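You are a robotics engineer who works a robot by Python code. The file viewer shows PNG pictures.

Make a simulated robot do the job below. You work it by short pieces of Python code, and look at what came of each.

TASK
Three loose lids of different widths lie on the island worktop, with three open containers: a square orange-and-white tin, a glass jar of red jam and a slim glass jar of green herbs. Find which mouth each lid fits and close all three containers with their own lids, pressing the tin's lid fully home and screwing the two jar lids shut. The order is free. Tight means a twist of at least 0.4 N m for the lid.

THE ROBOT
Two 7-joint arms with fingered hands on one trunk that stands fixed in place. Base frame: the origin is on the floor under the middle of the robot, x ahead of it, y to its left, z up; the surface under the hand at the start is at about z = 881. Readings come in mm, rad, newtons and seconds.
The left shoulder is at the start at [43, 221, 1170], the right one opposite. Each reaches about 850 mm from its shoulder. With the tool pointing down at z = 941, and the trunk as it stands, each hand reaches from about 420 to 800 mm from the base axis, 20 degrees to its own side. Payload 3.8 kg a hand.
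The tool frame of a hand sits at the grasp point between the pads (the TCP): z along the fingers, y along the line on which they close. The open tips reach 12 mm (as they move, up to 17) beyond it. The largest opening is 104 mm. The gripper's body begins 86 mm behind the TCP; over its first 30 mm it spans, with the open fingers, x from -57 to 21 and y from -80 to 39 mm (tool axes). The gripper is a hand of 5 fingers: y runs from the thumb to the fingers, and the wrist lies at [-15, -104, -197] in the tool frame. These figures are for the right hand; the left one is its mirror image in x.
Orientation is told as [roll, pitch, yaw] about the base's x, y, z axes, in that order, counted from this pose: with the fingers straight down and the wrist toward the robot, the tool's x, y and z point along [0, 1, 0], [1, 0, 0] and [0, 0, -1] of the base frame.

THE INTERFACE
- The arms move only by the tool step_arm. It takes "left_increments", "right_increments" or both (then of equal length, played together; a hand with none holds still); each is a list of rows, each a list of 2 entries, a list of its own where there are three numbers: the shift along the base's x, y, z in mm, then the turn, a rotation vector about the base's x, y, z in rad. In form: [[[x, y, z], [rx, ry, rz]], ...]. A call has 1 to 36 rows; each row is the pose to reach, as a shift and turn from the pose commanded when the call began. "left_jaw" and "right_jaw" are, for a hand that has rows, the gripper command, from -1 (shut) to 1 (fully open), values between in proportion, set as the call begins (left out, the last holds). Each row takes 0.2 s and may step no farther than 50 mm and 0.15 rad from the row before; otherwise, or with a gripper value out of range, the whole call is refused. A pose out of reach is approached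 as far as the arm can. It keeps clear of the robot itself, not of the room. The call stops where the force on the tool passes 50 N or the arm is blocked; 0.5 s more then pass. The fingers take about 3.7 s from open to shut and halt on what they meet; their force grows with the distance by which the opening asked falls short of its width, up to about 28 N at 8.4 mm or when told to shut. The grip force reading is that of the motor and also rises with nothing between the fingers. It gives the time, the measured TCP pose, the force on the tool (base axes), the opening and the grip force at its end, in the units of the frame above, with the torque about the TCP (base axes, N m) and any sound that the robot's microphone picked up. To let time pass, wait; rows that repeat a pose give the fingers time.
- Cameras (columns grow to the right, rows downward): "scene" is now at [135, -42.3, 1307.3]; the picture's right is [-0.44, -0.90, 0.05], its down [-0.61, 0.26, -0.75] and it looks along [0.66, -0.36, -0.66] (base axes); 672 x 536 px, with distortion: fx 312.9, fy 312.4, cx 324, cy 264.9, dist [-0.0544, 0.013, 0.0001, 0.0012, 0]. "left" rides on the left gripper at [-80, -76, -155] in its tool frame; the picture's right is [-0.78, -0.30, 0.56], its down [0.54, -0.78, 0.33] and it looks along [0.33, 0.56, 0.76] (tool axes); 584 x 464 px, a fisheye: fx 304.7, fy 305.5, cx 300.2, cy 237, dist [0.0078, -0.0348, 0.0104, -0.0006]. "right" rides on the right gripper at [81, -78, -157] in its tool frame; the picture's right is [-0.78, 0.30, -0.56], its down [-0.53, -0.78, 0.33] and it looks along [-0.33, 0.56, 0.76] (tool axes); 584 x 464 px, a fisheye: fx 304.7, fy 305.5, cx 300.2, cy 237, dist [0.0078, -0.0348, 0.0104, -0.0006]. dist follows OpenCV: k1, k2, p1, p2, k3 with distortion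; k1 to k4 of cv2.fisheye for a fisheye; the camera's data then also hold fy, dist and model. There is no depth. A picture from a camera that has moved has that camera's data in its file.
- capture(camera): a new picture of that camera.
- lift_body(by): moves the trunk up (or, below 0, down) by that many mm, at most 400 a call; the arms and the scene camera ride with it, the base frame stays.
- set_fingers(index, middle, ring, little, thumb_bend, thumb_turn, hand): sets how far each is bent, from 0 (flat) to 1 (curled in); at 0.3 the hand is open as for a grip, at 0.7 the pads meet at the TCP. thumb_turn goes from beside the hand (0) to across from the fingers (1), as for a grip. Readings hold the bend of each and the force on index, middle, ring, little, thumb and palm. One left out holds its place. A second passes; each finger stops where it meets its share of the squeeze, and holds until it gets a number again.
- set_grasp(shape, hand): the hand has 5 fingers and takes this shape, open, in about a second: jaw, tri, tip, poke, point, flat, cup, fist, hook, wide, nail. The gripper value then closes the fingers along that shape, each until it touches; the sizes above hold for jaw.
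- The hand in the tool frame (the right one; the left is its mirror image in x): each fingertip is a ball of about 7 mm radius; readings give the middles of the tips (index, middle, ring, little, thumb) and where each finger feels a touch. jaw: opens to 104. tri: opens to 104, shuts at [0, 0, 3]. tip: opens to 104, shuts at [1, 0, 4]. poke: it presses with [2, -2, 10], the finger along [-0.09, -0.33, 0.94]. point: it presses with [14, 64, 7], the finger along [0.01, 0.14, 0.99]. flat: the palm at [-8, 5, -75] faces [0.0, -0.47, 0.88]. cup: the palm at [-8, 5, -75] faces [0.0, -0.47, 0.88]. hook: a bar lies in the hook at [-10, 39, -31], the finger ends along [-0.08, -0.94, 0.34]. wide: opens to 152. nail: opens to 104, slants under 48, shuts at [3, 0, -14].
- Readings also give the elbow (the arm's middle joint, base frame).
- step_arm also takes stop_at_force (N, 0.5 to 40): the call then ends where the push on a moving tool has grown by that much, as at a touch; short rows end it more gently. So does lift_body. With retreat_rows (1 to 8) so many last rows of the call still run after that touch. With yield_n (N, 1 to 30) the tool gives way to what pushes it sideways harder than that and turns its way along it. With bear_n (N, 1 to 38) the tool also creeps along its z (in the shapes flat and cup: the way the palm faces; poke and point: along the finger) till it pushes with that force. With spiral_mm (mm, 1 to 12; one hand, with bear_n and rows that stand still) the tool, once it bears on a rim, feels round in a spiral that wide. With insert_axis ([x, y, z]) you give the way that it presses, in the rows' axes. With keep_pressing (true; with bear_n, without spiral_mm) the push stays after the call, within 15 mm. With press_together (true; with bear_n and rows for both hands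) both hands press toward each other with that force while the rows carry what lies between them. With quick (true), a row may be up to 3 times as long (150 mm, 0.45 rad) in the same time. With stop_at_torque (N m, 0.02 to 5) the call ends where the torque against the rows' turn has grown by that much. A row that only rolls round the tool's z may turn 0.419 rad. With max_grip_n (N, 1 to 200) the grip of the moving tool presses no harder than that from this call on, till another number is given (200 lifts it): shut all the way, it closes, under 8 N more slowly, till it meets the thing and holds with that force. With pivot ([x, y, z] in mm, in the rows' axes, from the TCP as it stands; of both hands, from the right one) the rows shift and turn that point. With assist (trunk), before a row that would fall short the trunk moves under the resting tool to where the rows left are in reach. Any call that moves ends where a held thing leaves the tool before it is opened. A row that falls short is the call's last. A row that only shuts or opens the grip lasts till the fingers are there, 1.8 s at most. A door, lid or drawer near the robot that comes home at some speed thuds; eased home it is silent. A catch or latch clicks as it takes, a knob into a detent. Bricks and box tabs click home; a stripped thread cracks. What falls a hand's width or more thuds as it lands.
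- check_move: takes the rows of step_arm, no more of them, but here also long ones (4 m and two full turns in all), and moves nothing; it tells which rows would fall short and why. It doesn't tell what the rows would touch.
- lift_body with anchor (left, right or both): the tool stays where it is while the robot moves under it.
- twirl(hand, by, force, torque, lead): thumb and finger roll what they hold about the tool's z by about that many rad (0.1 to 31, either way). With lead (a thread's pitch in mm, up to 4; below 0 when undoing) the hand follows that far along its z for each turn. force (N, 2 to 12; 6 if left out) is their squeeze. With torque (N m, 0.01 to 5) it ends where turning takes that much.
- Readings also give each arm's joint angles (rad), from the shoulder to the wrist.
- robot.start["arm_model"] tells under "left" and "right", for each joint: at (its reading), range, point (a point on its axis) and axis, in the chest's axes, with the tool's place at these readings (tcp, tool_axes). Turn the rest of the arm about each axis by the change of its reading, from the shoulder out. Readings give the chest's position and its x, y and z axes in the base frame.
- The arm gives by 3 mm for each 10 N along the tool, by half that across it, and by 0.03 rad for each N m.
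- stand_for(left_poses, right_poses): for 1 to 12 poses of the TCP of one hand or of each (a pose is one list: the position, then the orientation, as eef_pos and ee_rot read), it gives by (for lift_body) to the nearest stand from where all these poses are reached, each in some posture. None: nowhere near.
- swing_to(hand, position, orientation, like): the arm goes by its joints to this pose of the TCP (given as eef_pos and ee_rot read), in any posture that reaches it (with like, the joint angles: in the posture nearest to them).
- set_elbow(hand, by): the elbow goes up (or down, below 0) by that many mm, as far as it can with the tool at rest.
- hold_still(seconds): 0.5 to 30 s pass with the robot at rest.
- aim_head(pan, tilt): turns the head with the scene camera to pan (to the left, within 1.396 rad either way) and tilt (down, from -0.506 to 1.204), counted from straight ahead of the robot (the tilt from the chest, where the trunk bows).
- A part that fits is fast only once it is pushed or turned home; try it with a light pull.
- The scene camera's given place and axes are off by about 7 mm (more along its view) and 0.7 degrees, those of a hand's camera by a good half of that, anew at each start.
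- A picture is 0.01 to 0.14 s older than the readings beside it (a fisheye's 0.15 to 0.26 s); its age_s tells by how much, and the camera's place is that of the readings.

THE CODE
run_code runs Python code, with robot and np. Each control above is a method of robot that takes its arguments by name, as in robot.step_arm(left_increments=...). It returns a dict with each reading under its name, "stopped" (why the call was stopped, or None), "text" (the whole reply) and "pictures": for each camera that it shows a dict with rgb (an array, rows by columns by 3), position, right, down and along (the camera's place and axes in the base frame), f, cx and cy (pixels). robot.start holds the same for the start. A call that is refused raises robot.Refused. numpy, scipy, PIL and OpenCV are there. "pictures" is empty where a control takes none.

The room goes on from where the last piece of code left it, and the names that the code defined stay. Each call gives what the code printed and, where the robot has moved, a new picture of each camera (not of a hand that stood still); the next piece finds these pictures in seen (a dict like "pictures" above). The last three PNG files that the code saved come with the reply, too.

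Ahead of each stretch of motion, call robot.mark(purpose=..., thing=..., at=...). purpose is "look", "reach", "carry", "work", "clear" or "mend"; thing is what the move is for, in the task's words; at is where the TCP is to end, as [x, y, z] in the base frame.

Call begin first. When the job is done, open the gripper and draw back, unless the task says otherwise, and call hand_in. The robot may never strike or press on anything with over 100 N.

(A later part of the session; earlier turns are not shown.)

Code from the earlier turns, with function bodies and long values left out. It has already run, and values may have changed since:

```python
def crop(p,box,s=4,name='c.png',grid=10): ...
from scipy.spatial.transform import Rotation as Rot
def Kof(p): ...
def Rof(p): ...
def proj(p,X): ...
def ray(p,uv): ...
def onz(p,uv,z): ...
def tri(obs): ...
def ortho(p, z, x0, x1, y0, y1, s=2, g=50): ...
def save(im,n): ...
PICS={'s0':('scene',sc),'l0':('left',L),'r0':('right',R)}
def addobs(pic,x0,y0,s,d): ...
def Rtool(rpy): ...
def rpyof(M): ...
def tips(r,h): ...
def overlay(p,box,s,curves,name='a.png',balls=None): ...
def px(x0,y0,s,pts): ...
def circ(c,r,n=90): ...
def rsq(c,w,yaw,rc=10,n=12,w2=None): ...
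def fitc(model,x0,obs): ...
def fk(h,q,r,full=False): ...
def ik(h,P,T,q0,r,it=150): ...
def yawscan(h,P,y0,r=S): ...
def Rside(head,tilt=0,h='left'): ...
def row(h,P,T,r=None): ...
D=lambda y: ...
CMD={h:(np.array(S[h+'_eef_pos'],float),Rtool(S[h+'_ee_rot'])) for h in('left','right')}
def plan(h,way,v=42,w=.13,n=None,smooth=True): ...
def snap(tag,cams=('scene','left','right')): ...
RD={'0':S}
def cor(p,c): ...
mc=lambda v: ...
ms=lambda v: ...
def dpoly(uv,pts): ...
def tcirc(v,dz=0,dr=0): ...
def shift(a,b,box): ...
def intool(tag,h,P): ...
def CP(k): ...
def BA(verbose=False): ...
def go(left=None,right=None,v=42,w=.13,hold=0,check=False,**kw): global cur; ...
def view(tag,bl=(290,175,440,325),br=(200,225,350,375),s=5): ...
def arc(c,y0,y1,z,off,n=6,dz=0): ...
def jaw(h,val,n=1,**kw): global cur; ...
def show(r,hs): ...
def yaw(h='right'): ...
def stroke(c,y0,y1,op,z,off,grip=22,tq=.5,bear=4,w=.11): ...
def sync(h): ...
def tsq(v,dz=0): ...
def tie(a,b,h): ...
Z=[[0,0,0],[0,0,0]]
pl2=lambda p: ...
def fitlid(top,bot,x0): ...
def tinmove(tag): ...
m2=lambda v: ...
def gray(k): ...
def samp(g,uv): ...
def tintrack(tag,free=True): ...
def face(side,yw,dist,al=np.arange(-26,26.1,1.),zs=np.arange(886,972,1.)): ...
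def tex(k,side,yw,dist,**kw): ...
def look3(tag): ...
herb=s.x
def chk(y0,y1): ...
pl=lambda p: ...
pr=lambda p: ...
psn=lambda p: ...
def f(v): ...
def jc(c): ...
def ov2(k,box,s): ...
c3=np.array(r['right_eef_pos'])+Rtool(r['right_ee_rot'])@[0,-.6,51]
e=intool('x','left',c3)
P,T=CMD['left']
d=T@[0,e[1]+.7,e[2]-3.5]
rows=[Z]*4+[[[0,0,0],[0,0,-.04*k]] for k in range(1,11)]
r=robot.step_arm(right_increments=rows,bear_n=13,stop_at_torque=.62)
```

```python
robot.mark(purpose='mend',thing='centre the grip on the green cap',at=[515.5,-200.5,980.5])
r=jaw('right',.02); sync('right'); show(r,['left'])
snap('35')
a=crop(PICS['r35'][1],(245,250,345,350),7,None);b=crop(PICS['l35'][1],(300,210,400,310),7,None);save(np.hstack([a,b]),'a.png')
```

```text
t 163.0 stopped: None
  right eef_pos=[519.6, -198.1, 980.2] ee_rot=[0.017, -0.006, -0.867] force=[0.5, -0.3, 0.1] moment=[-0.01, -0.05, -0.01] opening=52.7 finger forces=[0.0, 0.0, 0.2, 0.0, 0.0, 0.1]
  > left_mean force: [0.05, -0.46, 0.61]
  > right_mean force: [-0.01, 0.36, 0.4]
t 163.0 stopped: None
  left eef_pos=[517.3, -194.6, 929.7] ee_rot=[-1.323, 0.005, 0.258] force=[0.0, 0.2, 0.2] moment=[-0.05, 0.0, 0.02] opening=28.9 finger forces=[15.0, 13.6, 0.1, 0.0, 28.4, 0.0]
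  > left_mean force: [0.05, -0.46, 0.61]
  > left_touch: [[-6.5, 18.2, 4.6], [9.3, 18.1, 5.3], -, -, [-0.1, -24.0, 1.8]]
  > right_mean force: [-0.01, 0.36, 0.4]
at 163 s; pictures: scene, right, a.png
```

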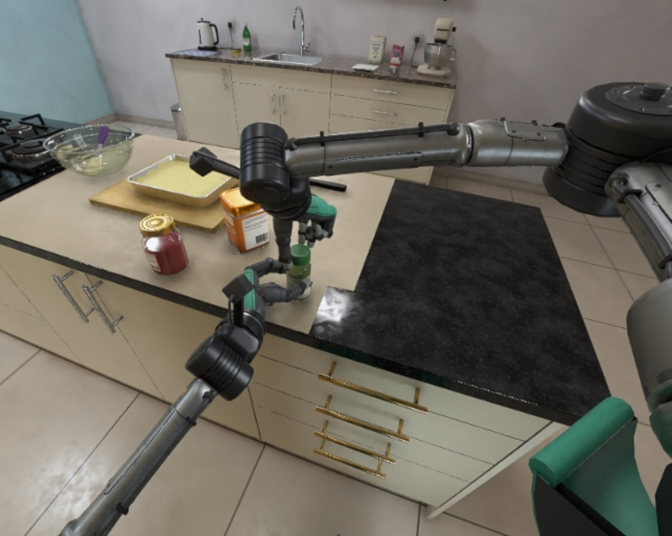

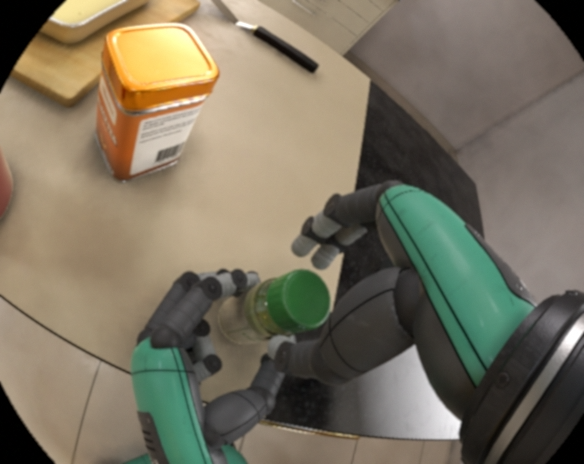

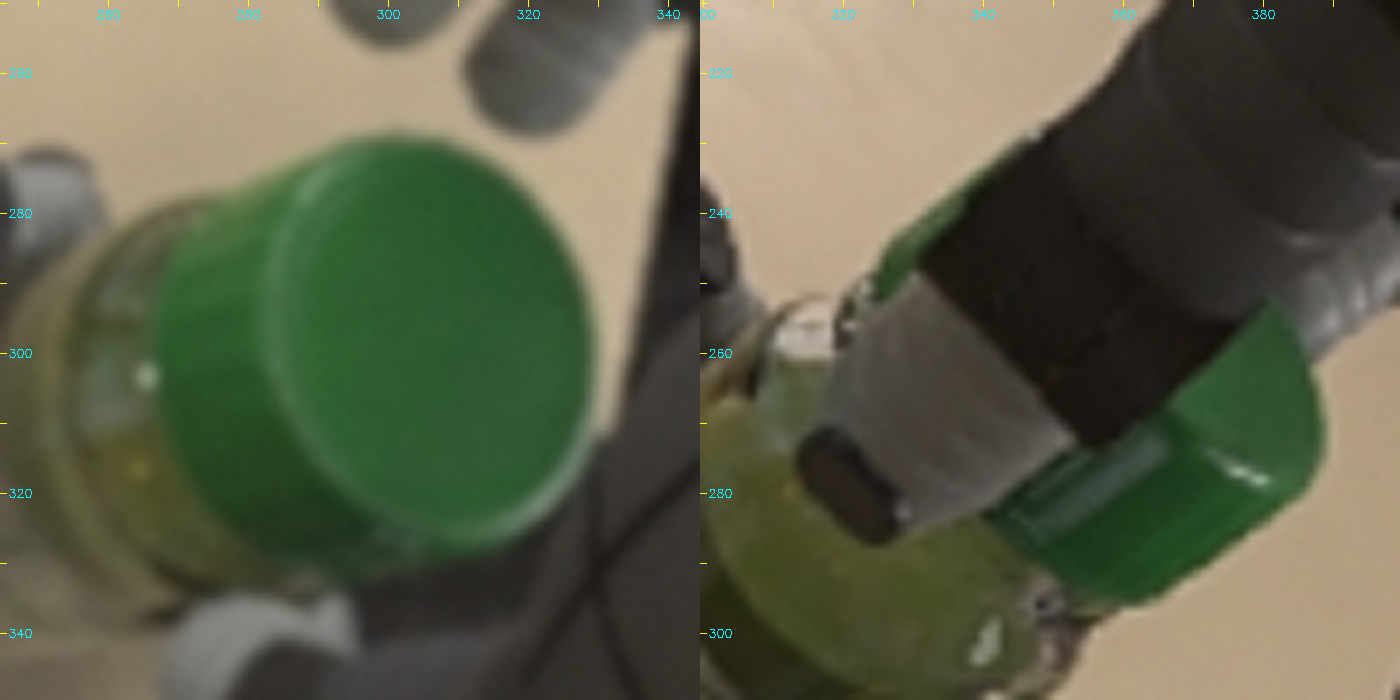

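```python
c35=onz(CP('r35'),(306.2,298.5),984)[0]; c28=onz(CP('r28'),(297.1,297.1),1012.4)[0]
bias=intool('28','right',c28)-[.8,-1.9,-2.2]; P,T=CMD['right']; c35=c35-T@bias
print(c35,bias,intool('35','right',c35),intool('35','left',[*c35[:2],930]))
off=np.array([.3,-.6,0])
r=go(None,[(np.r_[c35[:2],980.5]-D(-.3)@off,D(-.3))],w=.12); sync('right'); RD['x']=r; print('cap in tool',intool('x','right',c35))
r=jaw('right',-1,6,max_grip_n=200)
robot.mark(purpose='work',thing='screw the green cap tight',at=[*c35[:2].round(1),980.5])
rows=[[[0,0,0],[0,0,-.09*k]] for k in range(1,5)]
r=robot.step_arm(right_increments=rows,stop_at_torque=.53); cur=r; show(r,['right','left']); sync('right')
view('36',(270,195,420,345),(195,225,345,375),5)
```

```text
[ 515.021 -203.316  983.984] [ 1.231 -0.949 -0.   ] [-6.801  1.036 -3.894] [-2.194 -4.429  7.539]
t 164.7 stopped: None
  right eef_pos=[512.2, -205.8, 972.2] ee_rot=[-0.011, -0.002, -0.331] force=[-0.6, 0.9, -0.5] moment=[-0.03, 0.0, 0.03] opening=52.6 finger forces=[0.0, 0.1, 0.1, 0.1, 0.0, 0.0]
cap in tool [  3.136   1.884 -11.816]
t 167.4 stopped: None
  right eef_pos=[512.3, -206.0, 972.4] ee_rot=[-0.01, -0.002, -0.335] force=[-0.3, -1.1, -0.1] moment=[0.03, -0.02, 0.01] opening=27.8 finger forces=[10.7, 6.6, 0.0, 0.0, 17.1, 0.0]
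  > left_mean force: [0.15, 0.59, 1.0]
  > right_mean force: [0.29, -0.4, -0.01]
  > right_touch: [[8.8, 18.5, 3.8], [-6.2, 13.6, 3.7], -, -, [1.1, -18.6, 1.8]]
t 168.7 stopped: None
  right eef_pos=[512.3, -205.8, 972.2] ee_rot=[-0.01, -0.002, -0.687] force=[0.4, 1.4, -0.1] moment=[0.03, -0.02, 0.31] opening=23.5 finger forces=[14.7, 11.5, 0.1, 0.1, 28.2, 0.0]
  left eef_pos=[517.1, -195.1, 929.9] ee_rot=[-1.324, 0.004, 0.249] force=[0.7, -1.6, 0.6] moment=[-0.03, -0.11, -0.27] opening=28.8 finger forces=[14.2, 13.2, 0.0, 0.1, 27.2, 0.0]
  > left_touch: [[-9.1, 16.5, 4.9], [9.0, 17.9, 4.3], -, -, [-0.2, -23.7, 3.4]]
  > right_touch: [[9.0, 17.2, 4.0], [-5.6, 14.9, 3.1], -, -, [-4.8, -18.7, 1.9]]
at 169 s; pictures: scene, right, b.png
```

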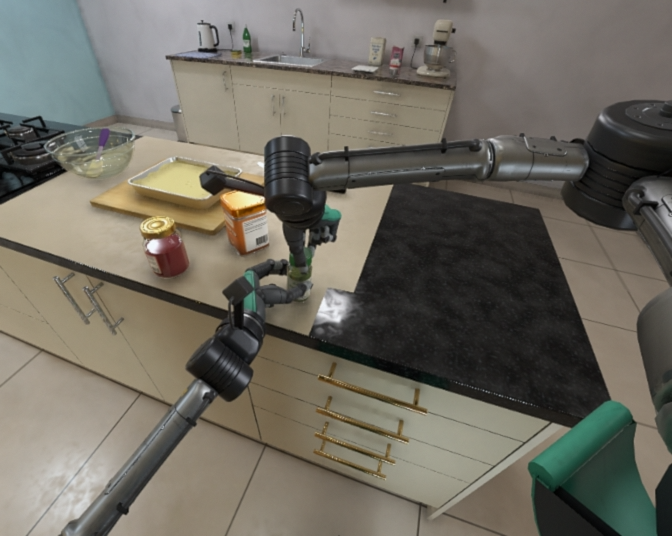

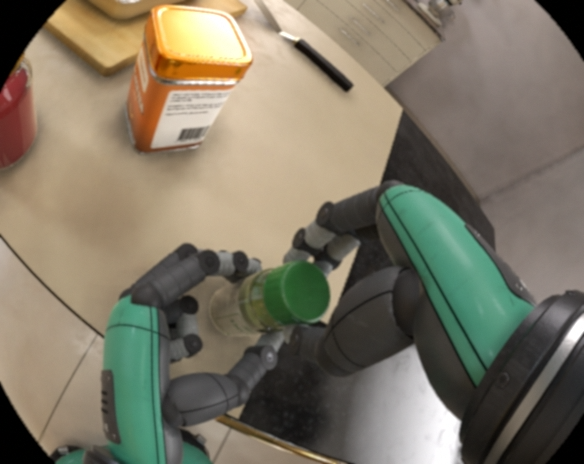

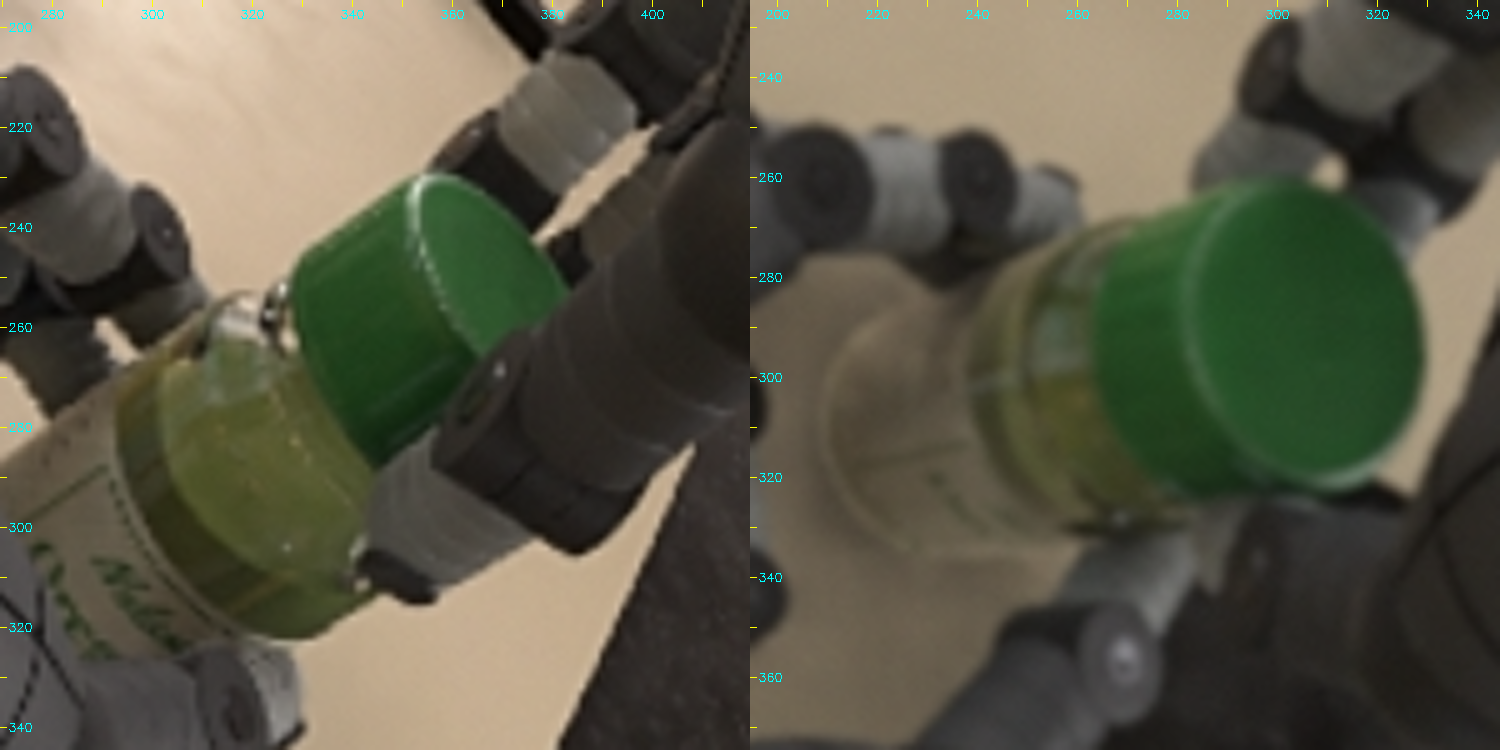

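```python
robot.mark(purpose='mend',thing='centre the grip on the green cap',at=[515.6,-203,980.5])
r=jaw('right',-.05); sync('right')
off=np.array([-.8,-.6,0])
r=go(None,[(np.r_[c35[:2],980.5]-D(-.3)@off,D(-.3))],w=.1); sync('right'); RD['x']=r; e=intool('x','right',c35); print('cap in tool',e)
if abs(e[0]+.8)<1.6 and abs(e[1])<2.5 and abs(e[2]+3.5)<2.5:
    r=jaw('right',-1,10,max_grip_n=200); print(r['right_fingertips'],r['right_bend'])
view('37',(270,195,420,345),(195,225,345,375),5)
```

```text
t 170.2 stopped: None
  right eef_pos=[511.8, -206.0, 972.1] ee_rot=[-0.01, 0.0, -0.695] force=[0.3, 0.2, -0.5] moment=[0.0, 0.0, 0.0] opening=49.6 finger forces=[0.0, 0.0, 0.0, 0.0, 0.1, 0.0]
  > left_mean force: [-0.1, -0.56, 0.02]
  > right_mean force: [0.59, 0.35, 0.48]
t 171.9 stopped: None
  right eef_pos=[515.4, -202.3, 979.8] ee_rot=[0.005, 0.002, -0.298] force=[-0.5, 0.6, -0.3] moment=[0.02, 0.0, -0.01] opening=49.6 finger forces=[0.1, 0.0, 0.0, 0.0, 0.1, 0.1]
cap in tool [-1.062 -0.072 -4.19 ]
t 175.0 stopped: None
  right eef_pos=[515.8, -202.3, 979.9] ee_rot=[0.005, 0.002, -0.298] force=[-0.7, 0.1, -0.2] moment=[0.0, 0.0, -0.01] opening=30.3 finger forces=[8.4, 9.6, 0.1, 0.0, 17.8, 0.0]
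  > left_mean force: [-0.04, -0.07, 0.1]
  > right_mean force: [0.06, 0.14, 0.16]
  > right_touch: [[5.9, 15.9, 2.8], [-7.2, 16.3, 2.9], -, -, [-0.1, -21.4, 3.0]]
[[8.4, 19.7, 3.0], [-9.0, 20.2, 3.9], [-24.7, -5.0, -64.8], [-37.0, -5.2, -70.2], [0.3, -25.6, 3.0]] [0.6, 0.6, 1.0, 1.0, 0.55, 1.0]
at 175 s; pictures: scene, right, b.png
```

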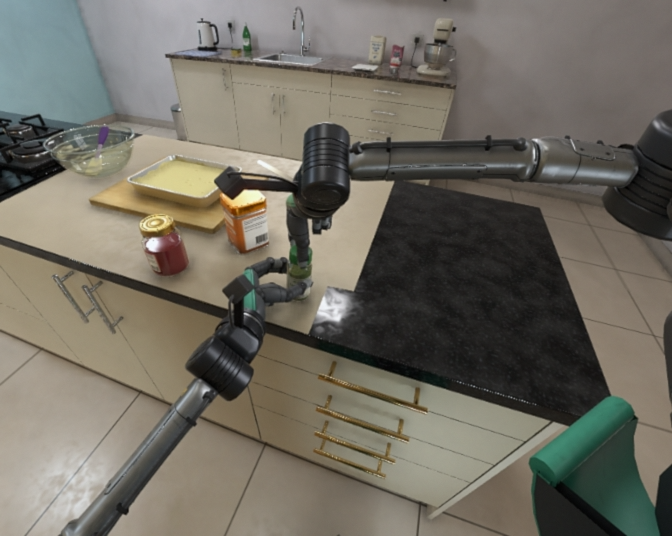

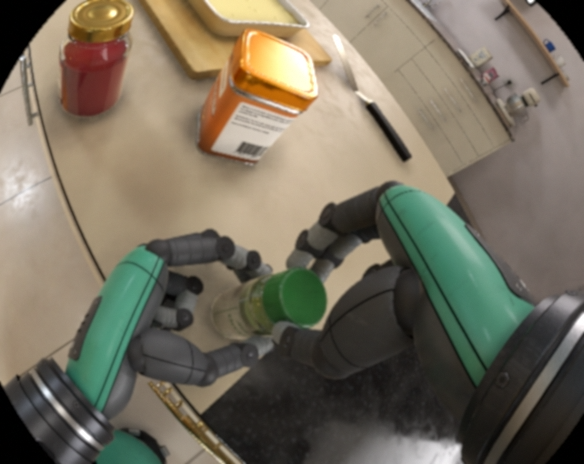

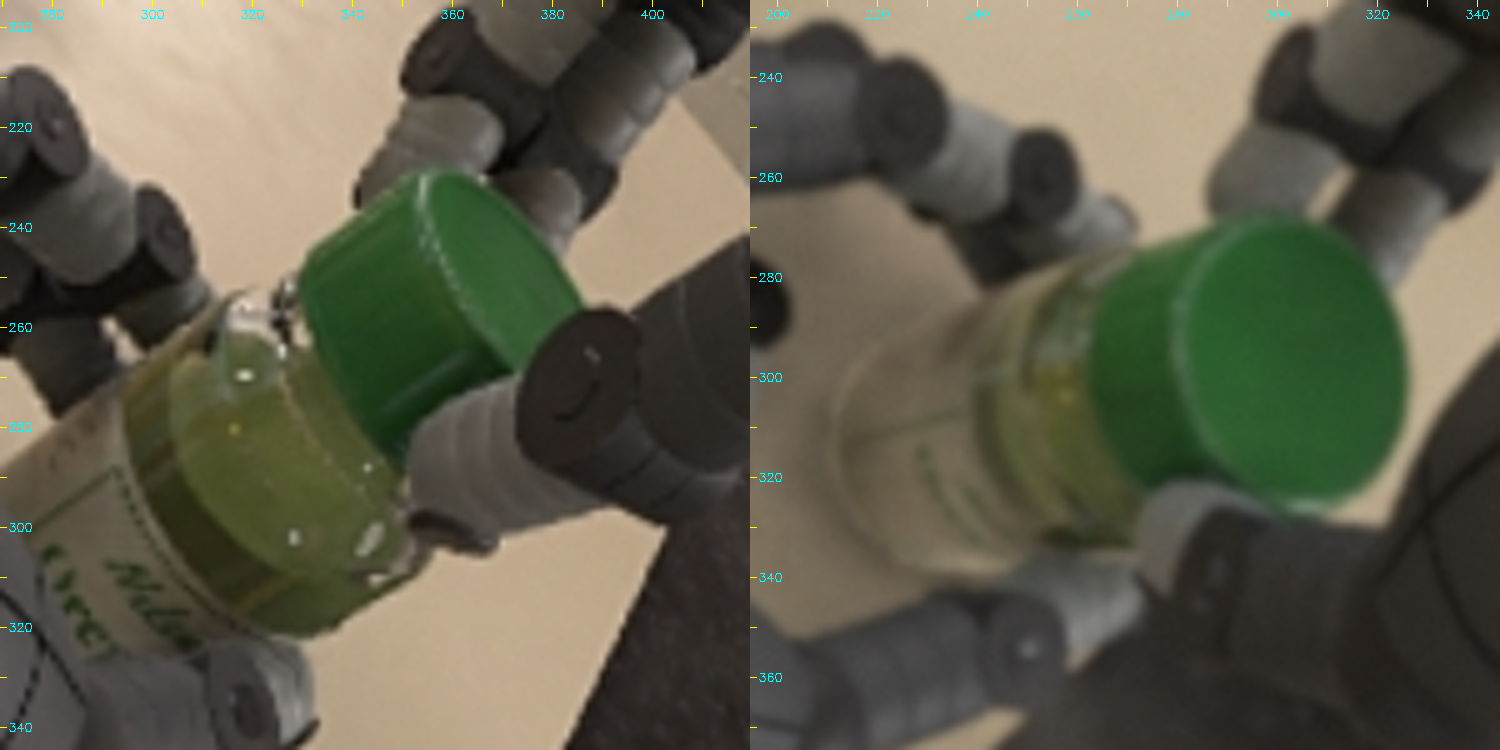

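```python
robot.mark(purpose='work',thing='screw the green cap tight',at=[515.8,-202.3,980])
def twist(a,n,**kw):
    global cur
    r=robot.step_arm(right_increments=[[[0,0,0],[0,0,-a*k/n]] for k in range(1,n+1)],**kw); cur=r; show(r,['right','left']); sync('right'); print(r['right_finger_force']); return r
r=twist(.27,5,stop_at_torque=.52,right_jaw=-1,max_grip_n=200)
view('38',(270,195,420,345),(195,225,345,375),5)
```

```text
t 176.5 stopped: None
  right eef_pos=[515.4, -202.3, 979.6] ee_rot=[0.002, 0.003, -0.557] force=[0.4, -0.5, 0.6] moment=[0.0, -0.06, 0.28] opening=26.0 finger forces=[11.0, 13.2, 0.0, 0.0, 25.4, 0.1]
  left eef_pos=[516.9, -195.0, 929.6] ee_rot=[-1.322, 0.004, 0.252] force=[-1.2, -0.8, -0.4] moment=[0.03, 0.01, -0.27] opening=27.6 finger forces=[13.1, 14.7, 0.0, 0.0, 28.7, 0.0]
  > left_touch: [[-10.0, 16.3, 5.7], [8.8, 17.6, 4.2], -, -, [0.3, -23.6, 2.9]]
  > right_touch: [[7.5, 15.1, 3.0], [-8.1, 16.4, 4.1], -, -, [-5.0, -21.1, 2.2]]
27.8
at 176 s; pictures: scene, right, b.png
```

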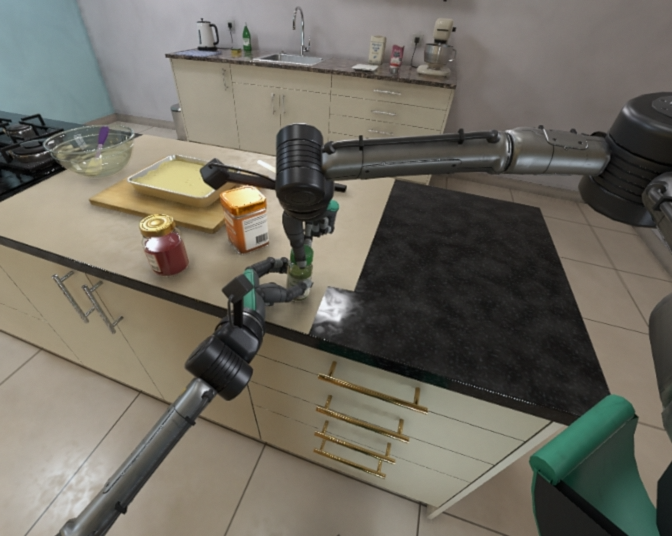

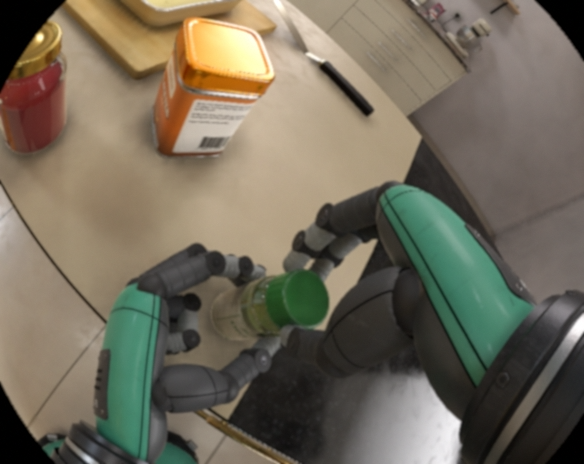

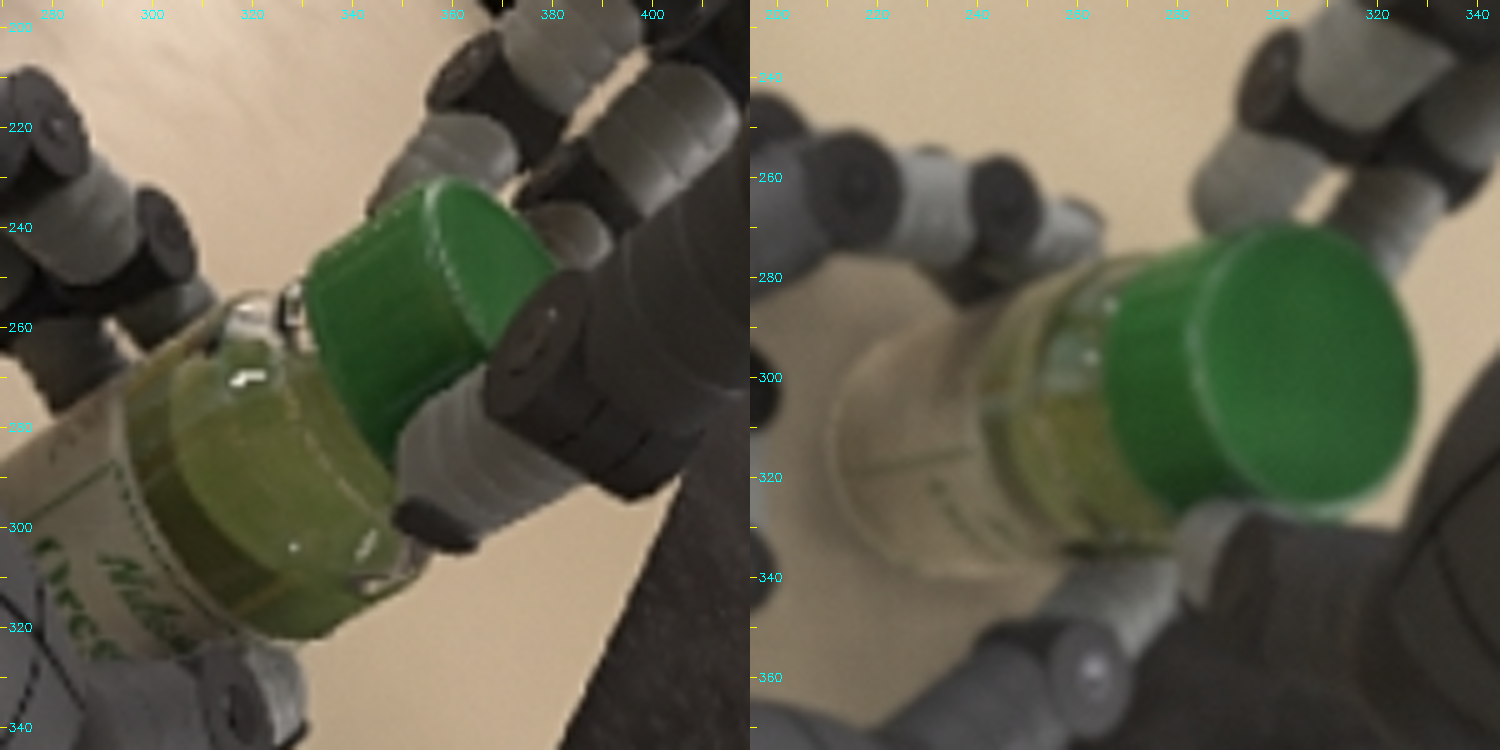

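```python
last=.28
for i in range(3):
    r=twist(.11,2,stop_at_torque=.35); m=(r['right_moment'][2]-r['left_moment'][2])/2
    if m>=.49 or m<last+.02 or r['stopped']: break
    last=m
view('39',(270,195,420,345),(195,225,345,375),5)
```

```text
t 177.5 stopped: None
  right eef_pos=[515.2, -202.1, 979.7] ee_rot=[-0.001, 0.001, -0.665] force=[0.7, 0.6, -0.3] moment=[0.03, 0.0, 0.53] opening=25.2 finger forces=[15.0, 13.3, 0.1, 0.1, 29.0, 0.1]
  left eef_pos=[516.3, -195.2, 929.6] ee_rot=[-1.322, 0.003, 0.243] force=[0.7, -1.9, 0.5] moment=[0.03, 0.0, -0.53] opening=27.7 finger forces=[13.1, 15.2, 0.0, 0.0, 28.6, 0.1]
  > left_touch: [[-9.2, 16.3, 3.4], [7.9, 18.2, 4.3], -, -, [0.2, -24.2, 3.8]]
  > right_touch: [[6.7, 15.0, 2.6], [-7.8, 16.9, 4.3], -, -, [-4.5, -21.3, 2.4]]
28.2
at 178 s; pictures: scene, right, b.png
```

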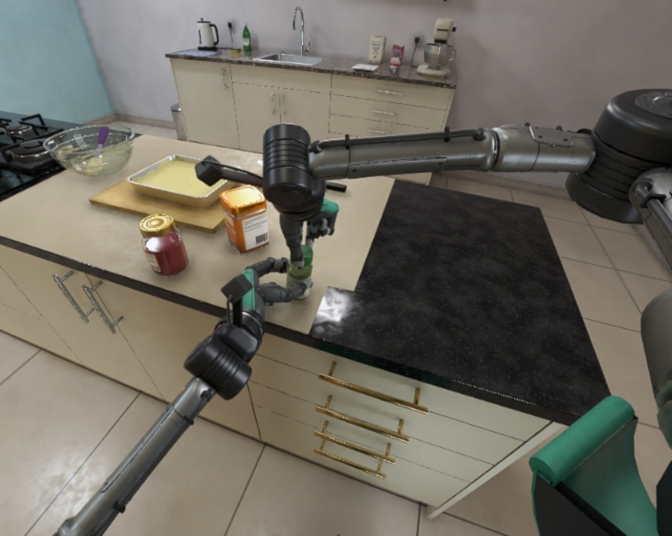

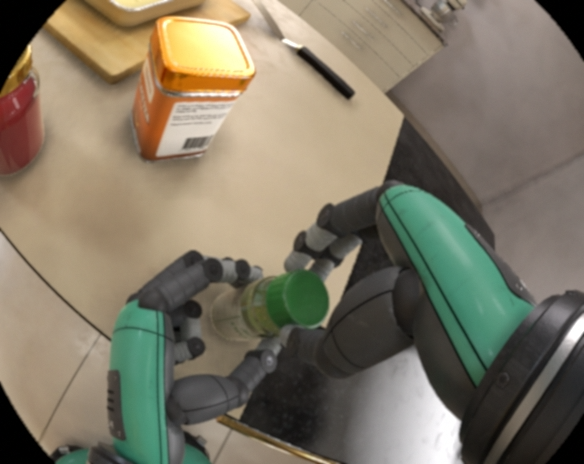

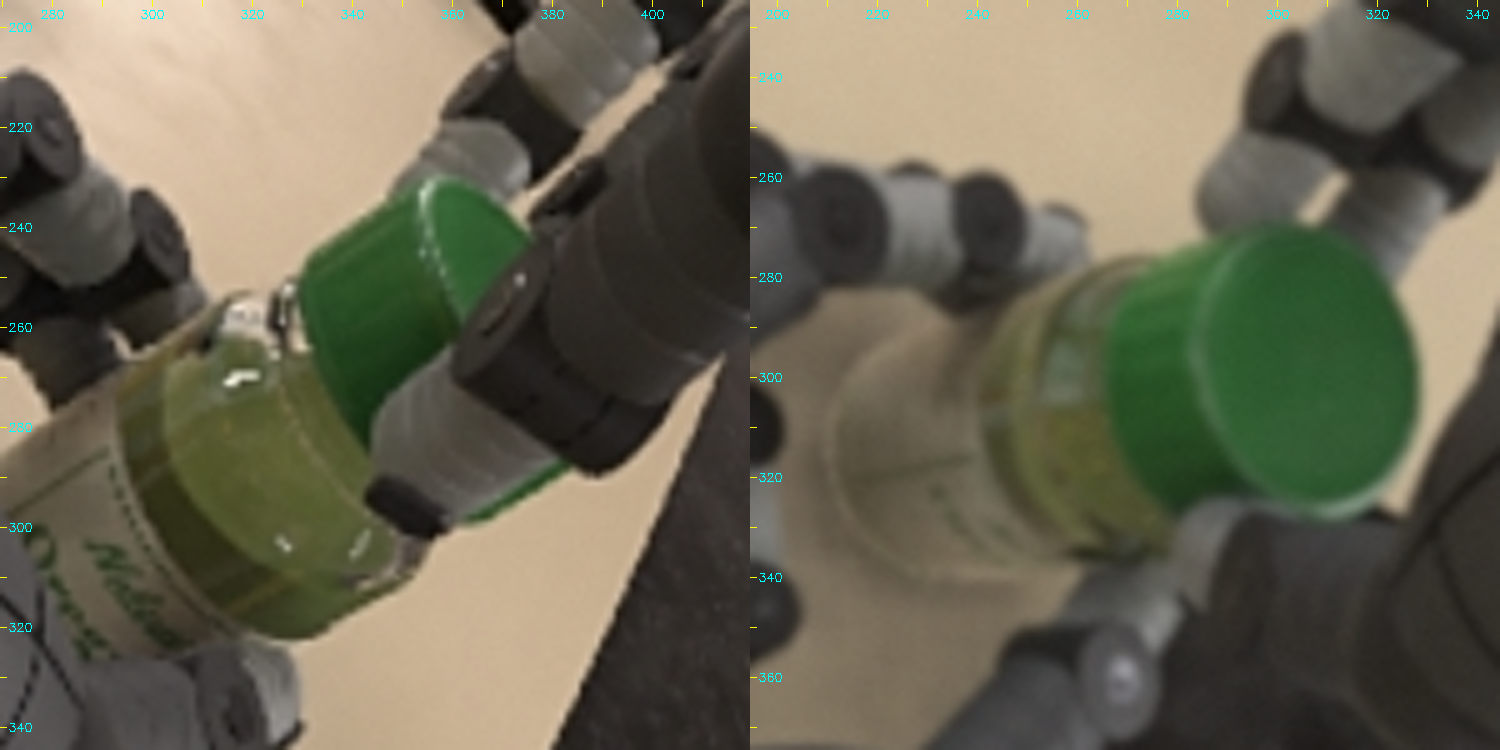

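```python
robot.mark(purpose='clear',thing='herb jar (left hand)',at=list(cur['left_eef_pos']))
r=jaw('left',.35); show(r,['right']); sync('left'); sync('right')
snap('40')
P,T=CMD['right']; Pl,Tl=CMD['left']
Tb=Rot.from_rotvec([0,0,-.12-yaw()]).as_matrix()@T
home=np.r_[herb[:2],P[2]]-Tb@[-1.5,-2,0]
wr=[(P+[0,-3,26],T),(home+[0,0,28],Tb),(home+[0,0,7],Tb)]
wl=[(Pl-110*Tl[:,2]+[0,0,5],Tl)]
go(wl,wr,v=28,check=True)
if r['left_opening']>58 and r['right_finger forces'][4]>12:
    robot.mark(purpose='carry',thing='closed herb jar back to its place',at=home.round(1).tolist())
    r=go(wl,wr,v=28); sync('right')
    snap('41')
    save(np.vstack([np.hstack([crop(PICS[k][1],(195,250,345,360),4.6,None) for k in('r24','r41')]),np.hstack([crop(PICS[k][1],(430,200,505,275),9.2,None) for k in('s0','s41')])]),'a.png')
```

```text
t 179.1 stopped: None
  left eef_pos=[517.0, -195.1, 929.4] ee_rot=[-1.323, 0.006, 0.258] force=[0.5, -0.7, 0.7] moment=[-0.02, 0.03, 0.0] opening=70.0 finger forces=[0.0, 0.0, 0.0, 0.0, 0.1, 0.0]
  > left_mean force: [-0.01, -0.14, 0.36]
  > right_mean force: [0.19, -0.12, 0.11]
t 179.1 stopped: None
  right eef_pos=[515.3, -202.6, 979.8] ee_rot=[-0.002, 0.0, -0.677] force=[0.3, 0.5, -0.1] moment=[-0.01, -0.02, 0.0] opening=28.3 finger forces=[9.1, 9.3, 0.1, 0.0, 17.9, 0.0]
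  > left_mean force: [-0.01, -0.14, 0.36]
  > right_mean force: [0.19, -0.12, 0.11]
  > right_touch: [[6.9, 15.8, 4.1], [-8.3, 14.9, 2.7], -, -, [1.4, -21.0, 2.9]]
17 every row is in reach
t 183.0 stopped: None
  left eef_pos=[490.3, -91.3, 962.0] ee_rot=[-1.323, 0.006, 0.258] force=[0.2, 0.0, -0.3] moment=[0.01, -0.01, 0.0] opening=69.6 finger forces=[0.0, 0.1, 0.0, 0.0, 0.1, 0.1]
  right eef_pos=[480.5, -583.0, 985.7] ee_rot=[0.0, 0.004, -0.121] force=[-0.4, 0.8, -1.9] moment=[0.02, -0.04, -0.02] opening=27.1 finger forces=[13.5, 15.0, 0.0, 0.0, 26.7, 0.0]
  > right_touch: [[7.5, 16.1, 3.1], [-8.5, 17.0, 3.4], -, -, [-1.1, -20.2, 2.4]]
at 183 s; pictures: scene, right, left, a.png
```

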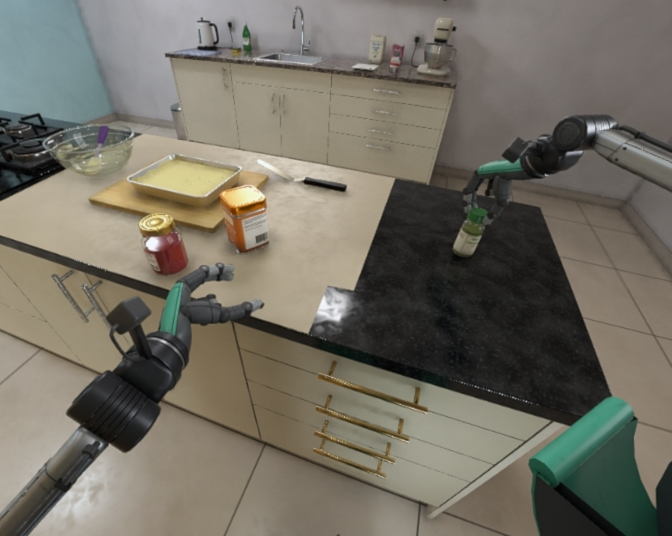

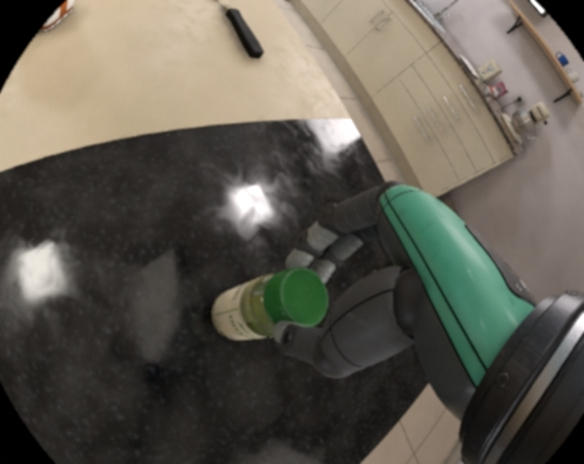

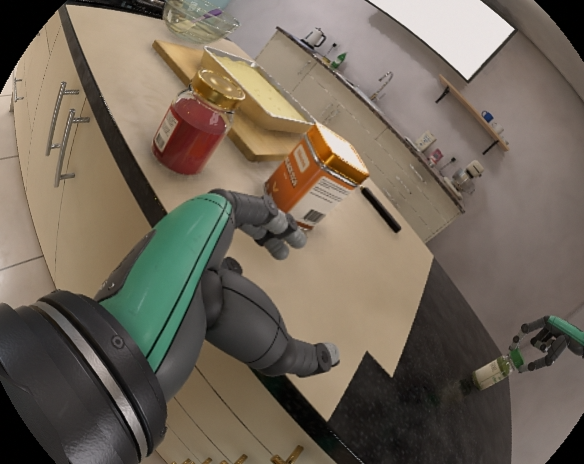

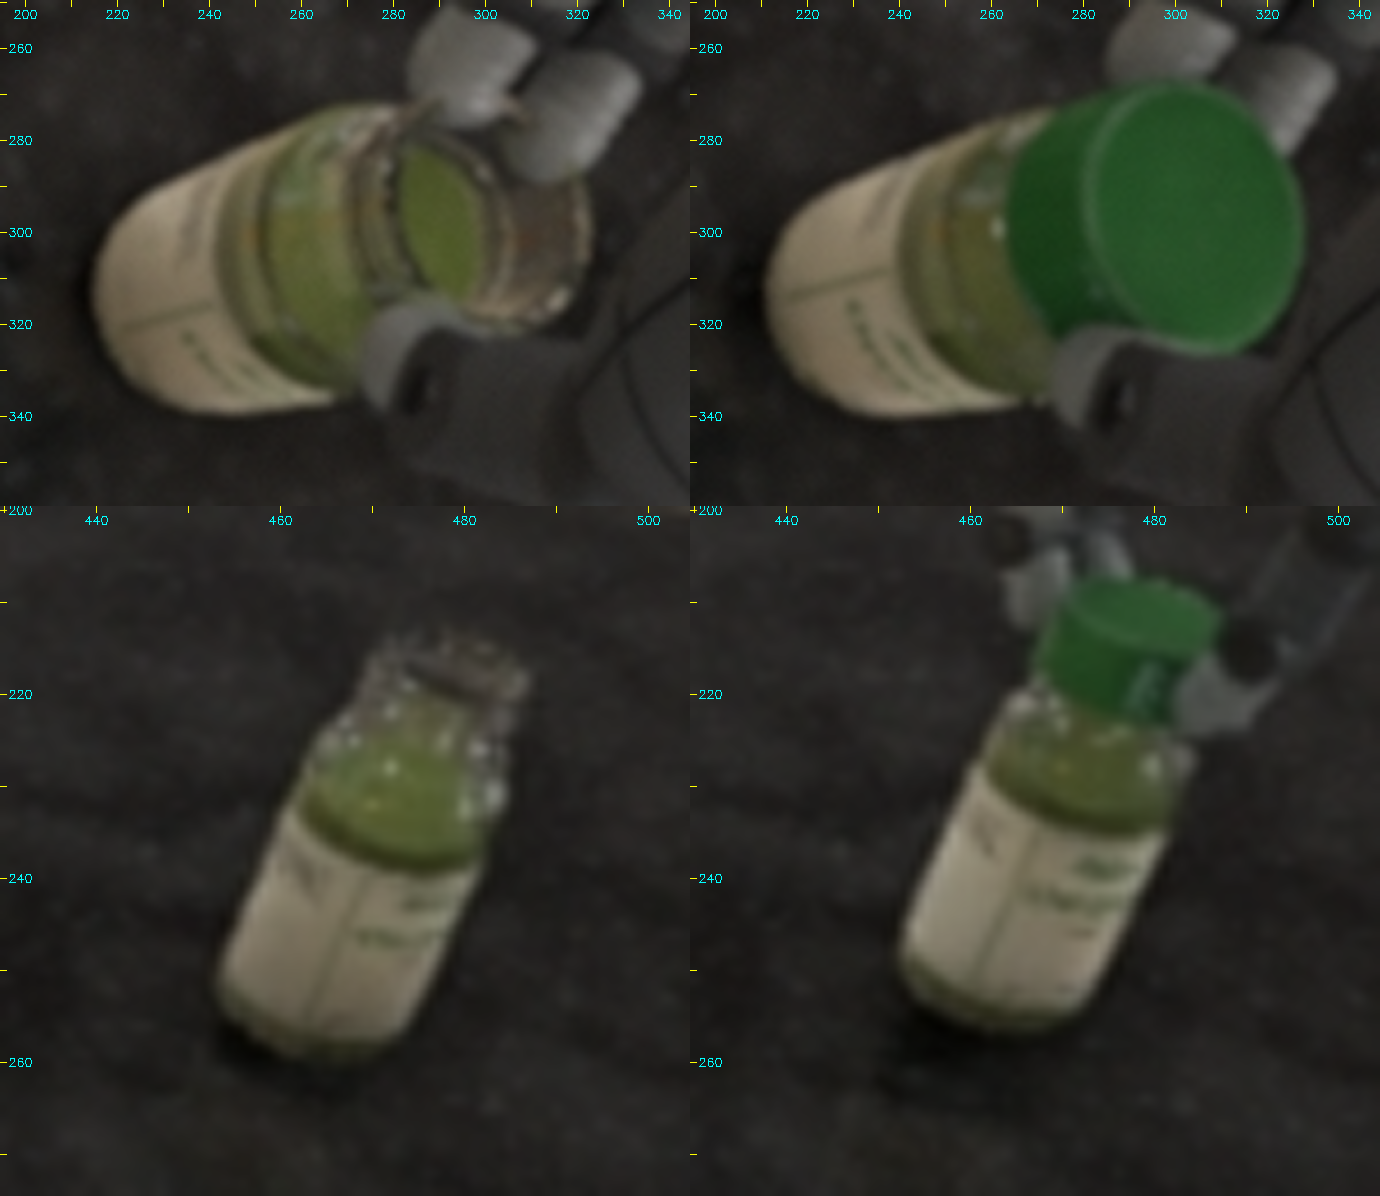

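```python
P,T=CMD['right']; Tf=Rot.from_rotvec([0,0,.16]).as_matrix()@T
robot.mark(purpose='carry',thing='closed herb jar back to its place',at=[479,-582.5,979.5])
r=go(None,[([479,-582.5,982.5],Tf),([479,-582.5,976.5],Tf)],v=1.5,w=.07,stop_at_force=3.5)
if r['right_eef_pos'][2]<981.5:
    robot.mark(purpose='clear',thing='herb jar',at=[430,-520,1110])
    r=jaw('right',.35); sync('right'); P,T=CMD['right']
    if r['right_opening']>55:
        r=go(None,[(P+[0,0,55],T),([430,-520,1110],T)],v=28,right_jaw=1)
snap('42')
save(np.hstack([crop(PICS[k][1],(120,165,500,345),2,None,0) for k in('s0','s42')]),'a.png')
save(np.hstack([crop(PICS['l42'][1],(140,55,380,245),4,None),crop(PICS['l42'][1],(455,320,550,415),8,None)]),'b.png')
```

```text
t 185.4 stopped: stopped in row 8 (right hand): the force on the tool changed by as much as was asked; the commanded pose now lies on the row's line, as far along as the tool got
  right eef_pos=[478.7, -581.7, 979.3] ee_rot=[0.001, 0.004, 0.038] force=[0.0, -0.5, -0.6] moment=[0.01, -0.01, -0.02] opening=27.1 finger forces=[13.7, 15.2, 0.0, 0.0, 26.8, 0.0]
  > right_touch: [[7.5, 15.7, 2.8], [-8.4, 17.4, 4.4], -, -, [-1.4, -20.0, 3.5]]
t 187.2 stopped: None
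  right eef_pos=[478.9, -581.8, 978.8] ee_rot=[0.001, 0.004, 0.038] force=[1.3, 0.2, -0.8] moment=[-0.02, 0.03, 0.02] opening=69.5 finger forces=[0.0, 0.1, 0.1, 0.1, 0.0, 0.0]
  > left_mean force: [-0.14, 0.23, 0.02]
  > right_mean force: [0.07, 0.13, 0.16]
t 189.2 stopped: None
  right eef_pos=[427.8, -518.3, 1109.5] ee_rot=[-0.002, 0.003, 0.035] force=[-0.9, 0.0, 0.9] moment=[0.0, 0.02, -0.01] opening=99.1 finger forces=[0.0, 0.1, 0.0, 0.0, 0.1, 0.1]
at 189 s; pictures: scene, right, a.png, b.png
```

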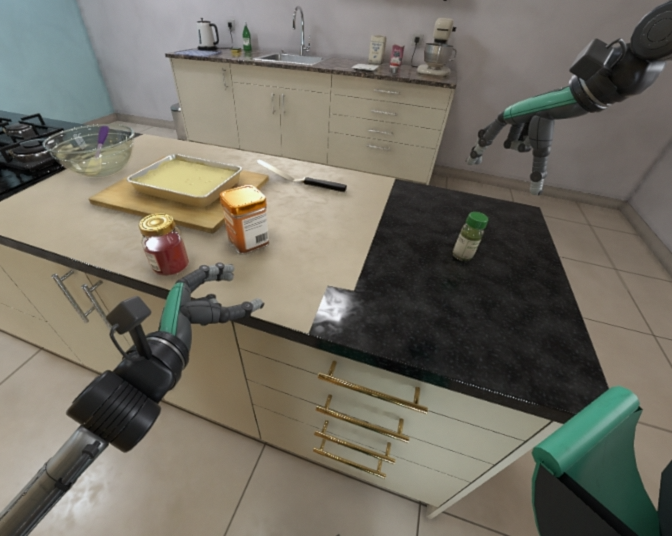

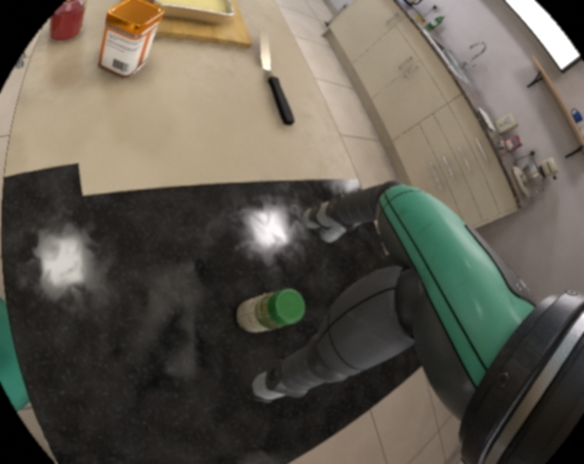

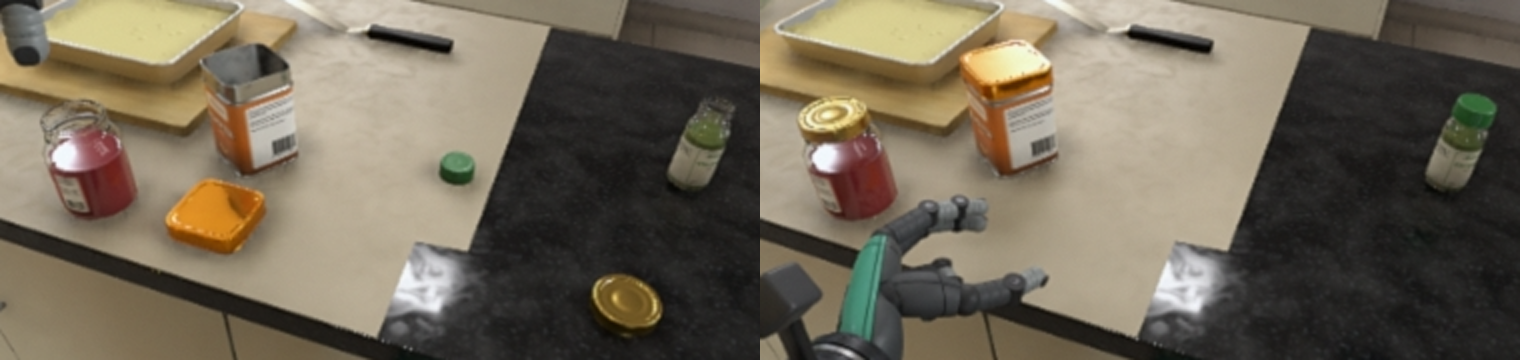

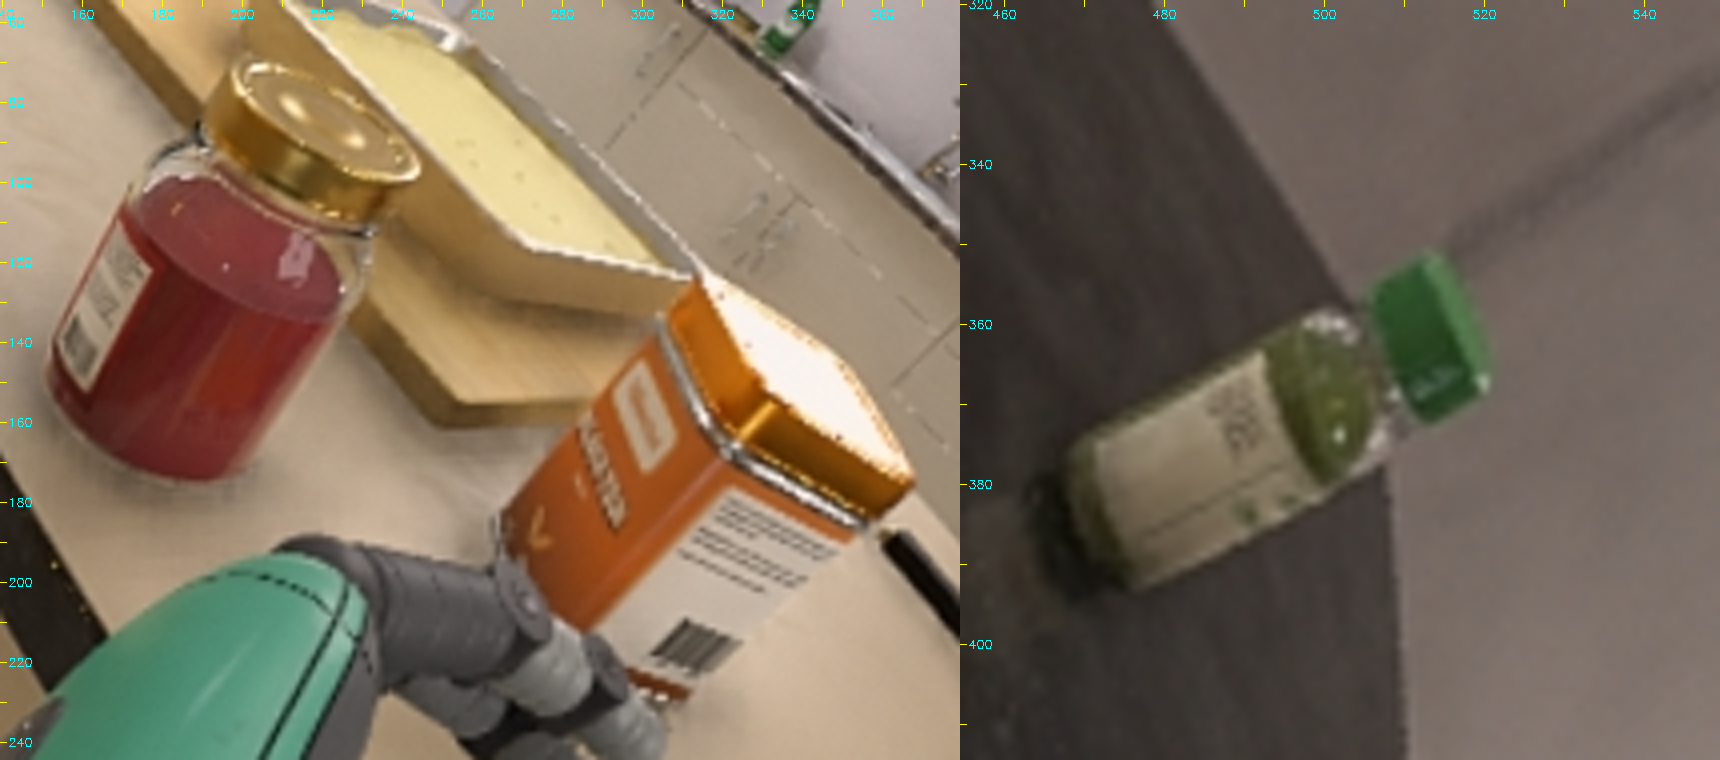

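Request:
hand_in()

```text
Handed in.
```

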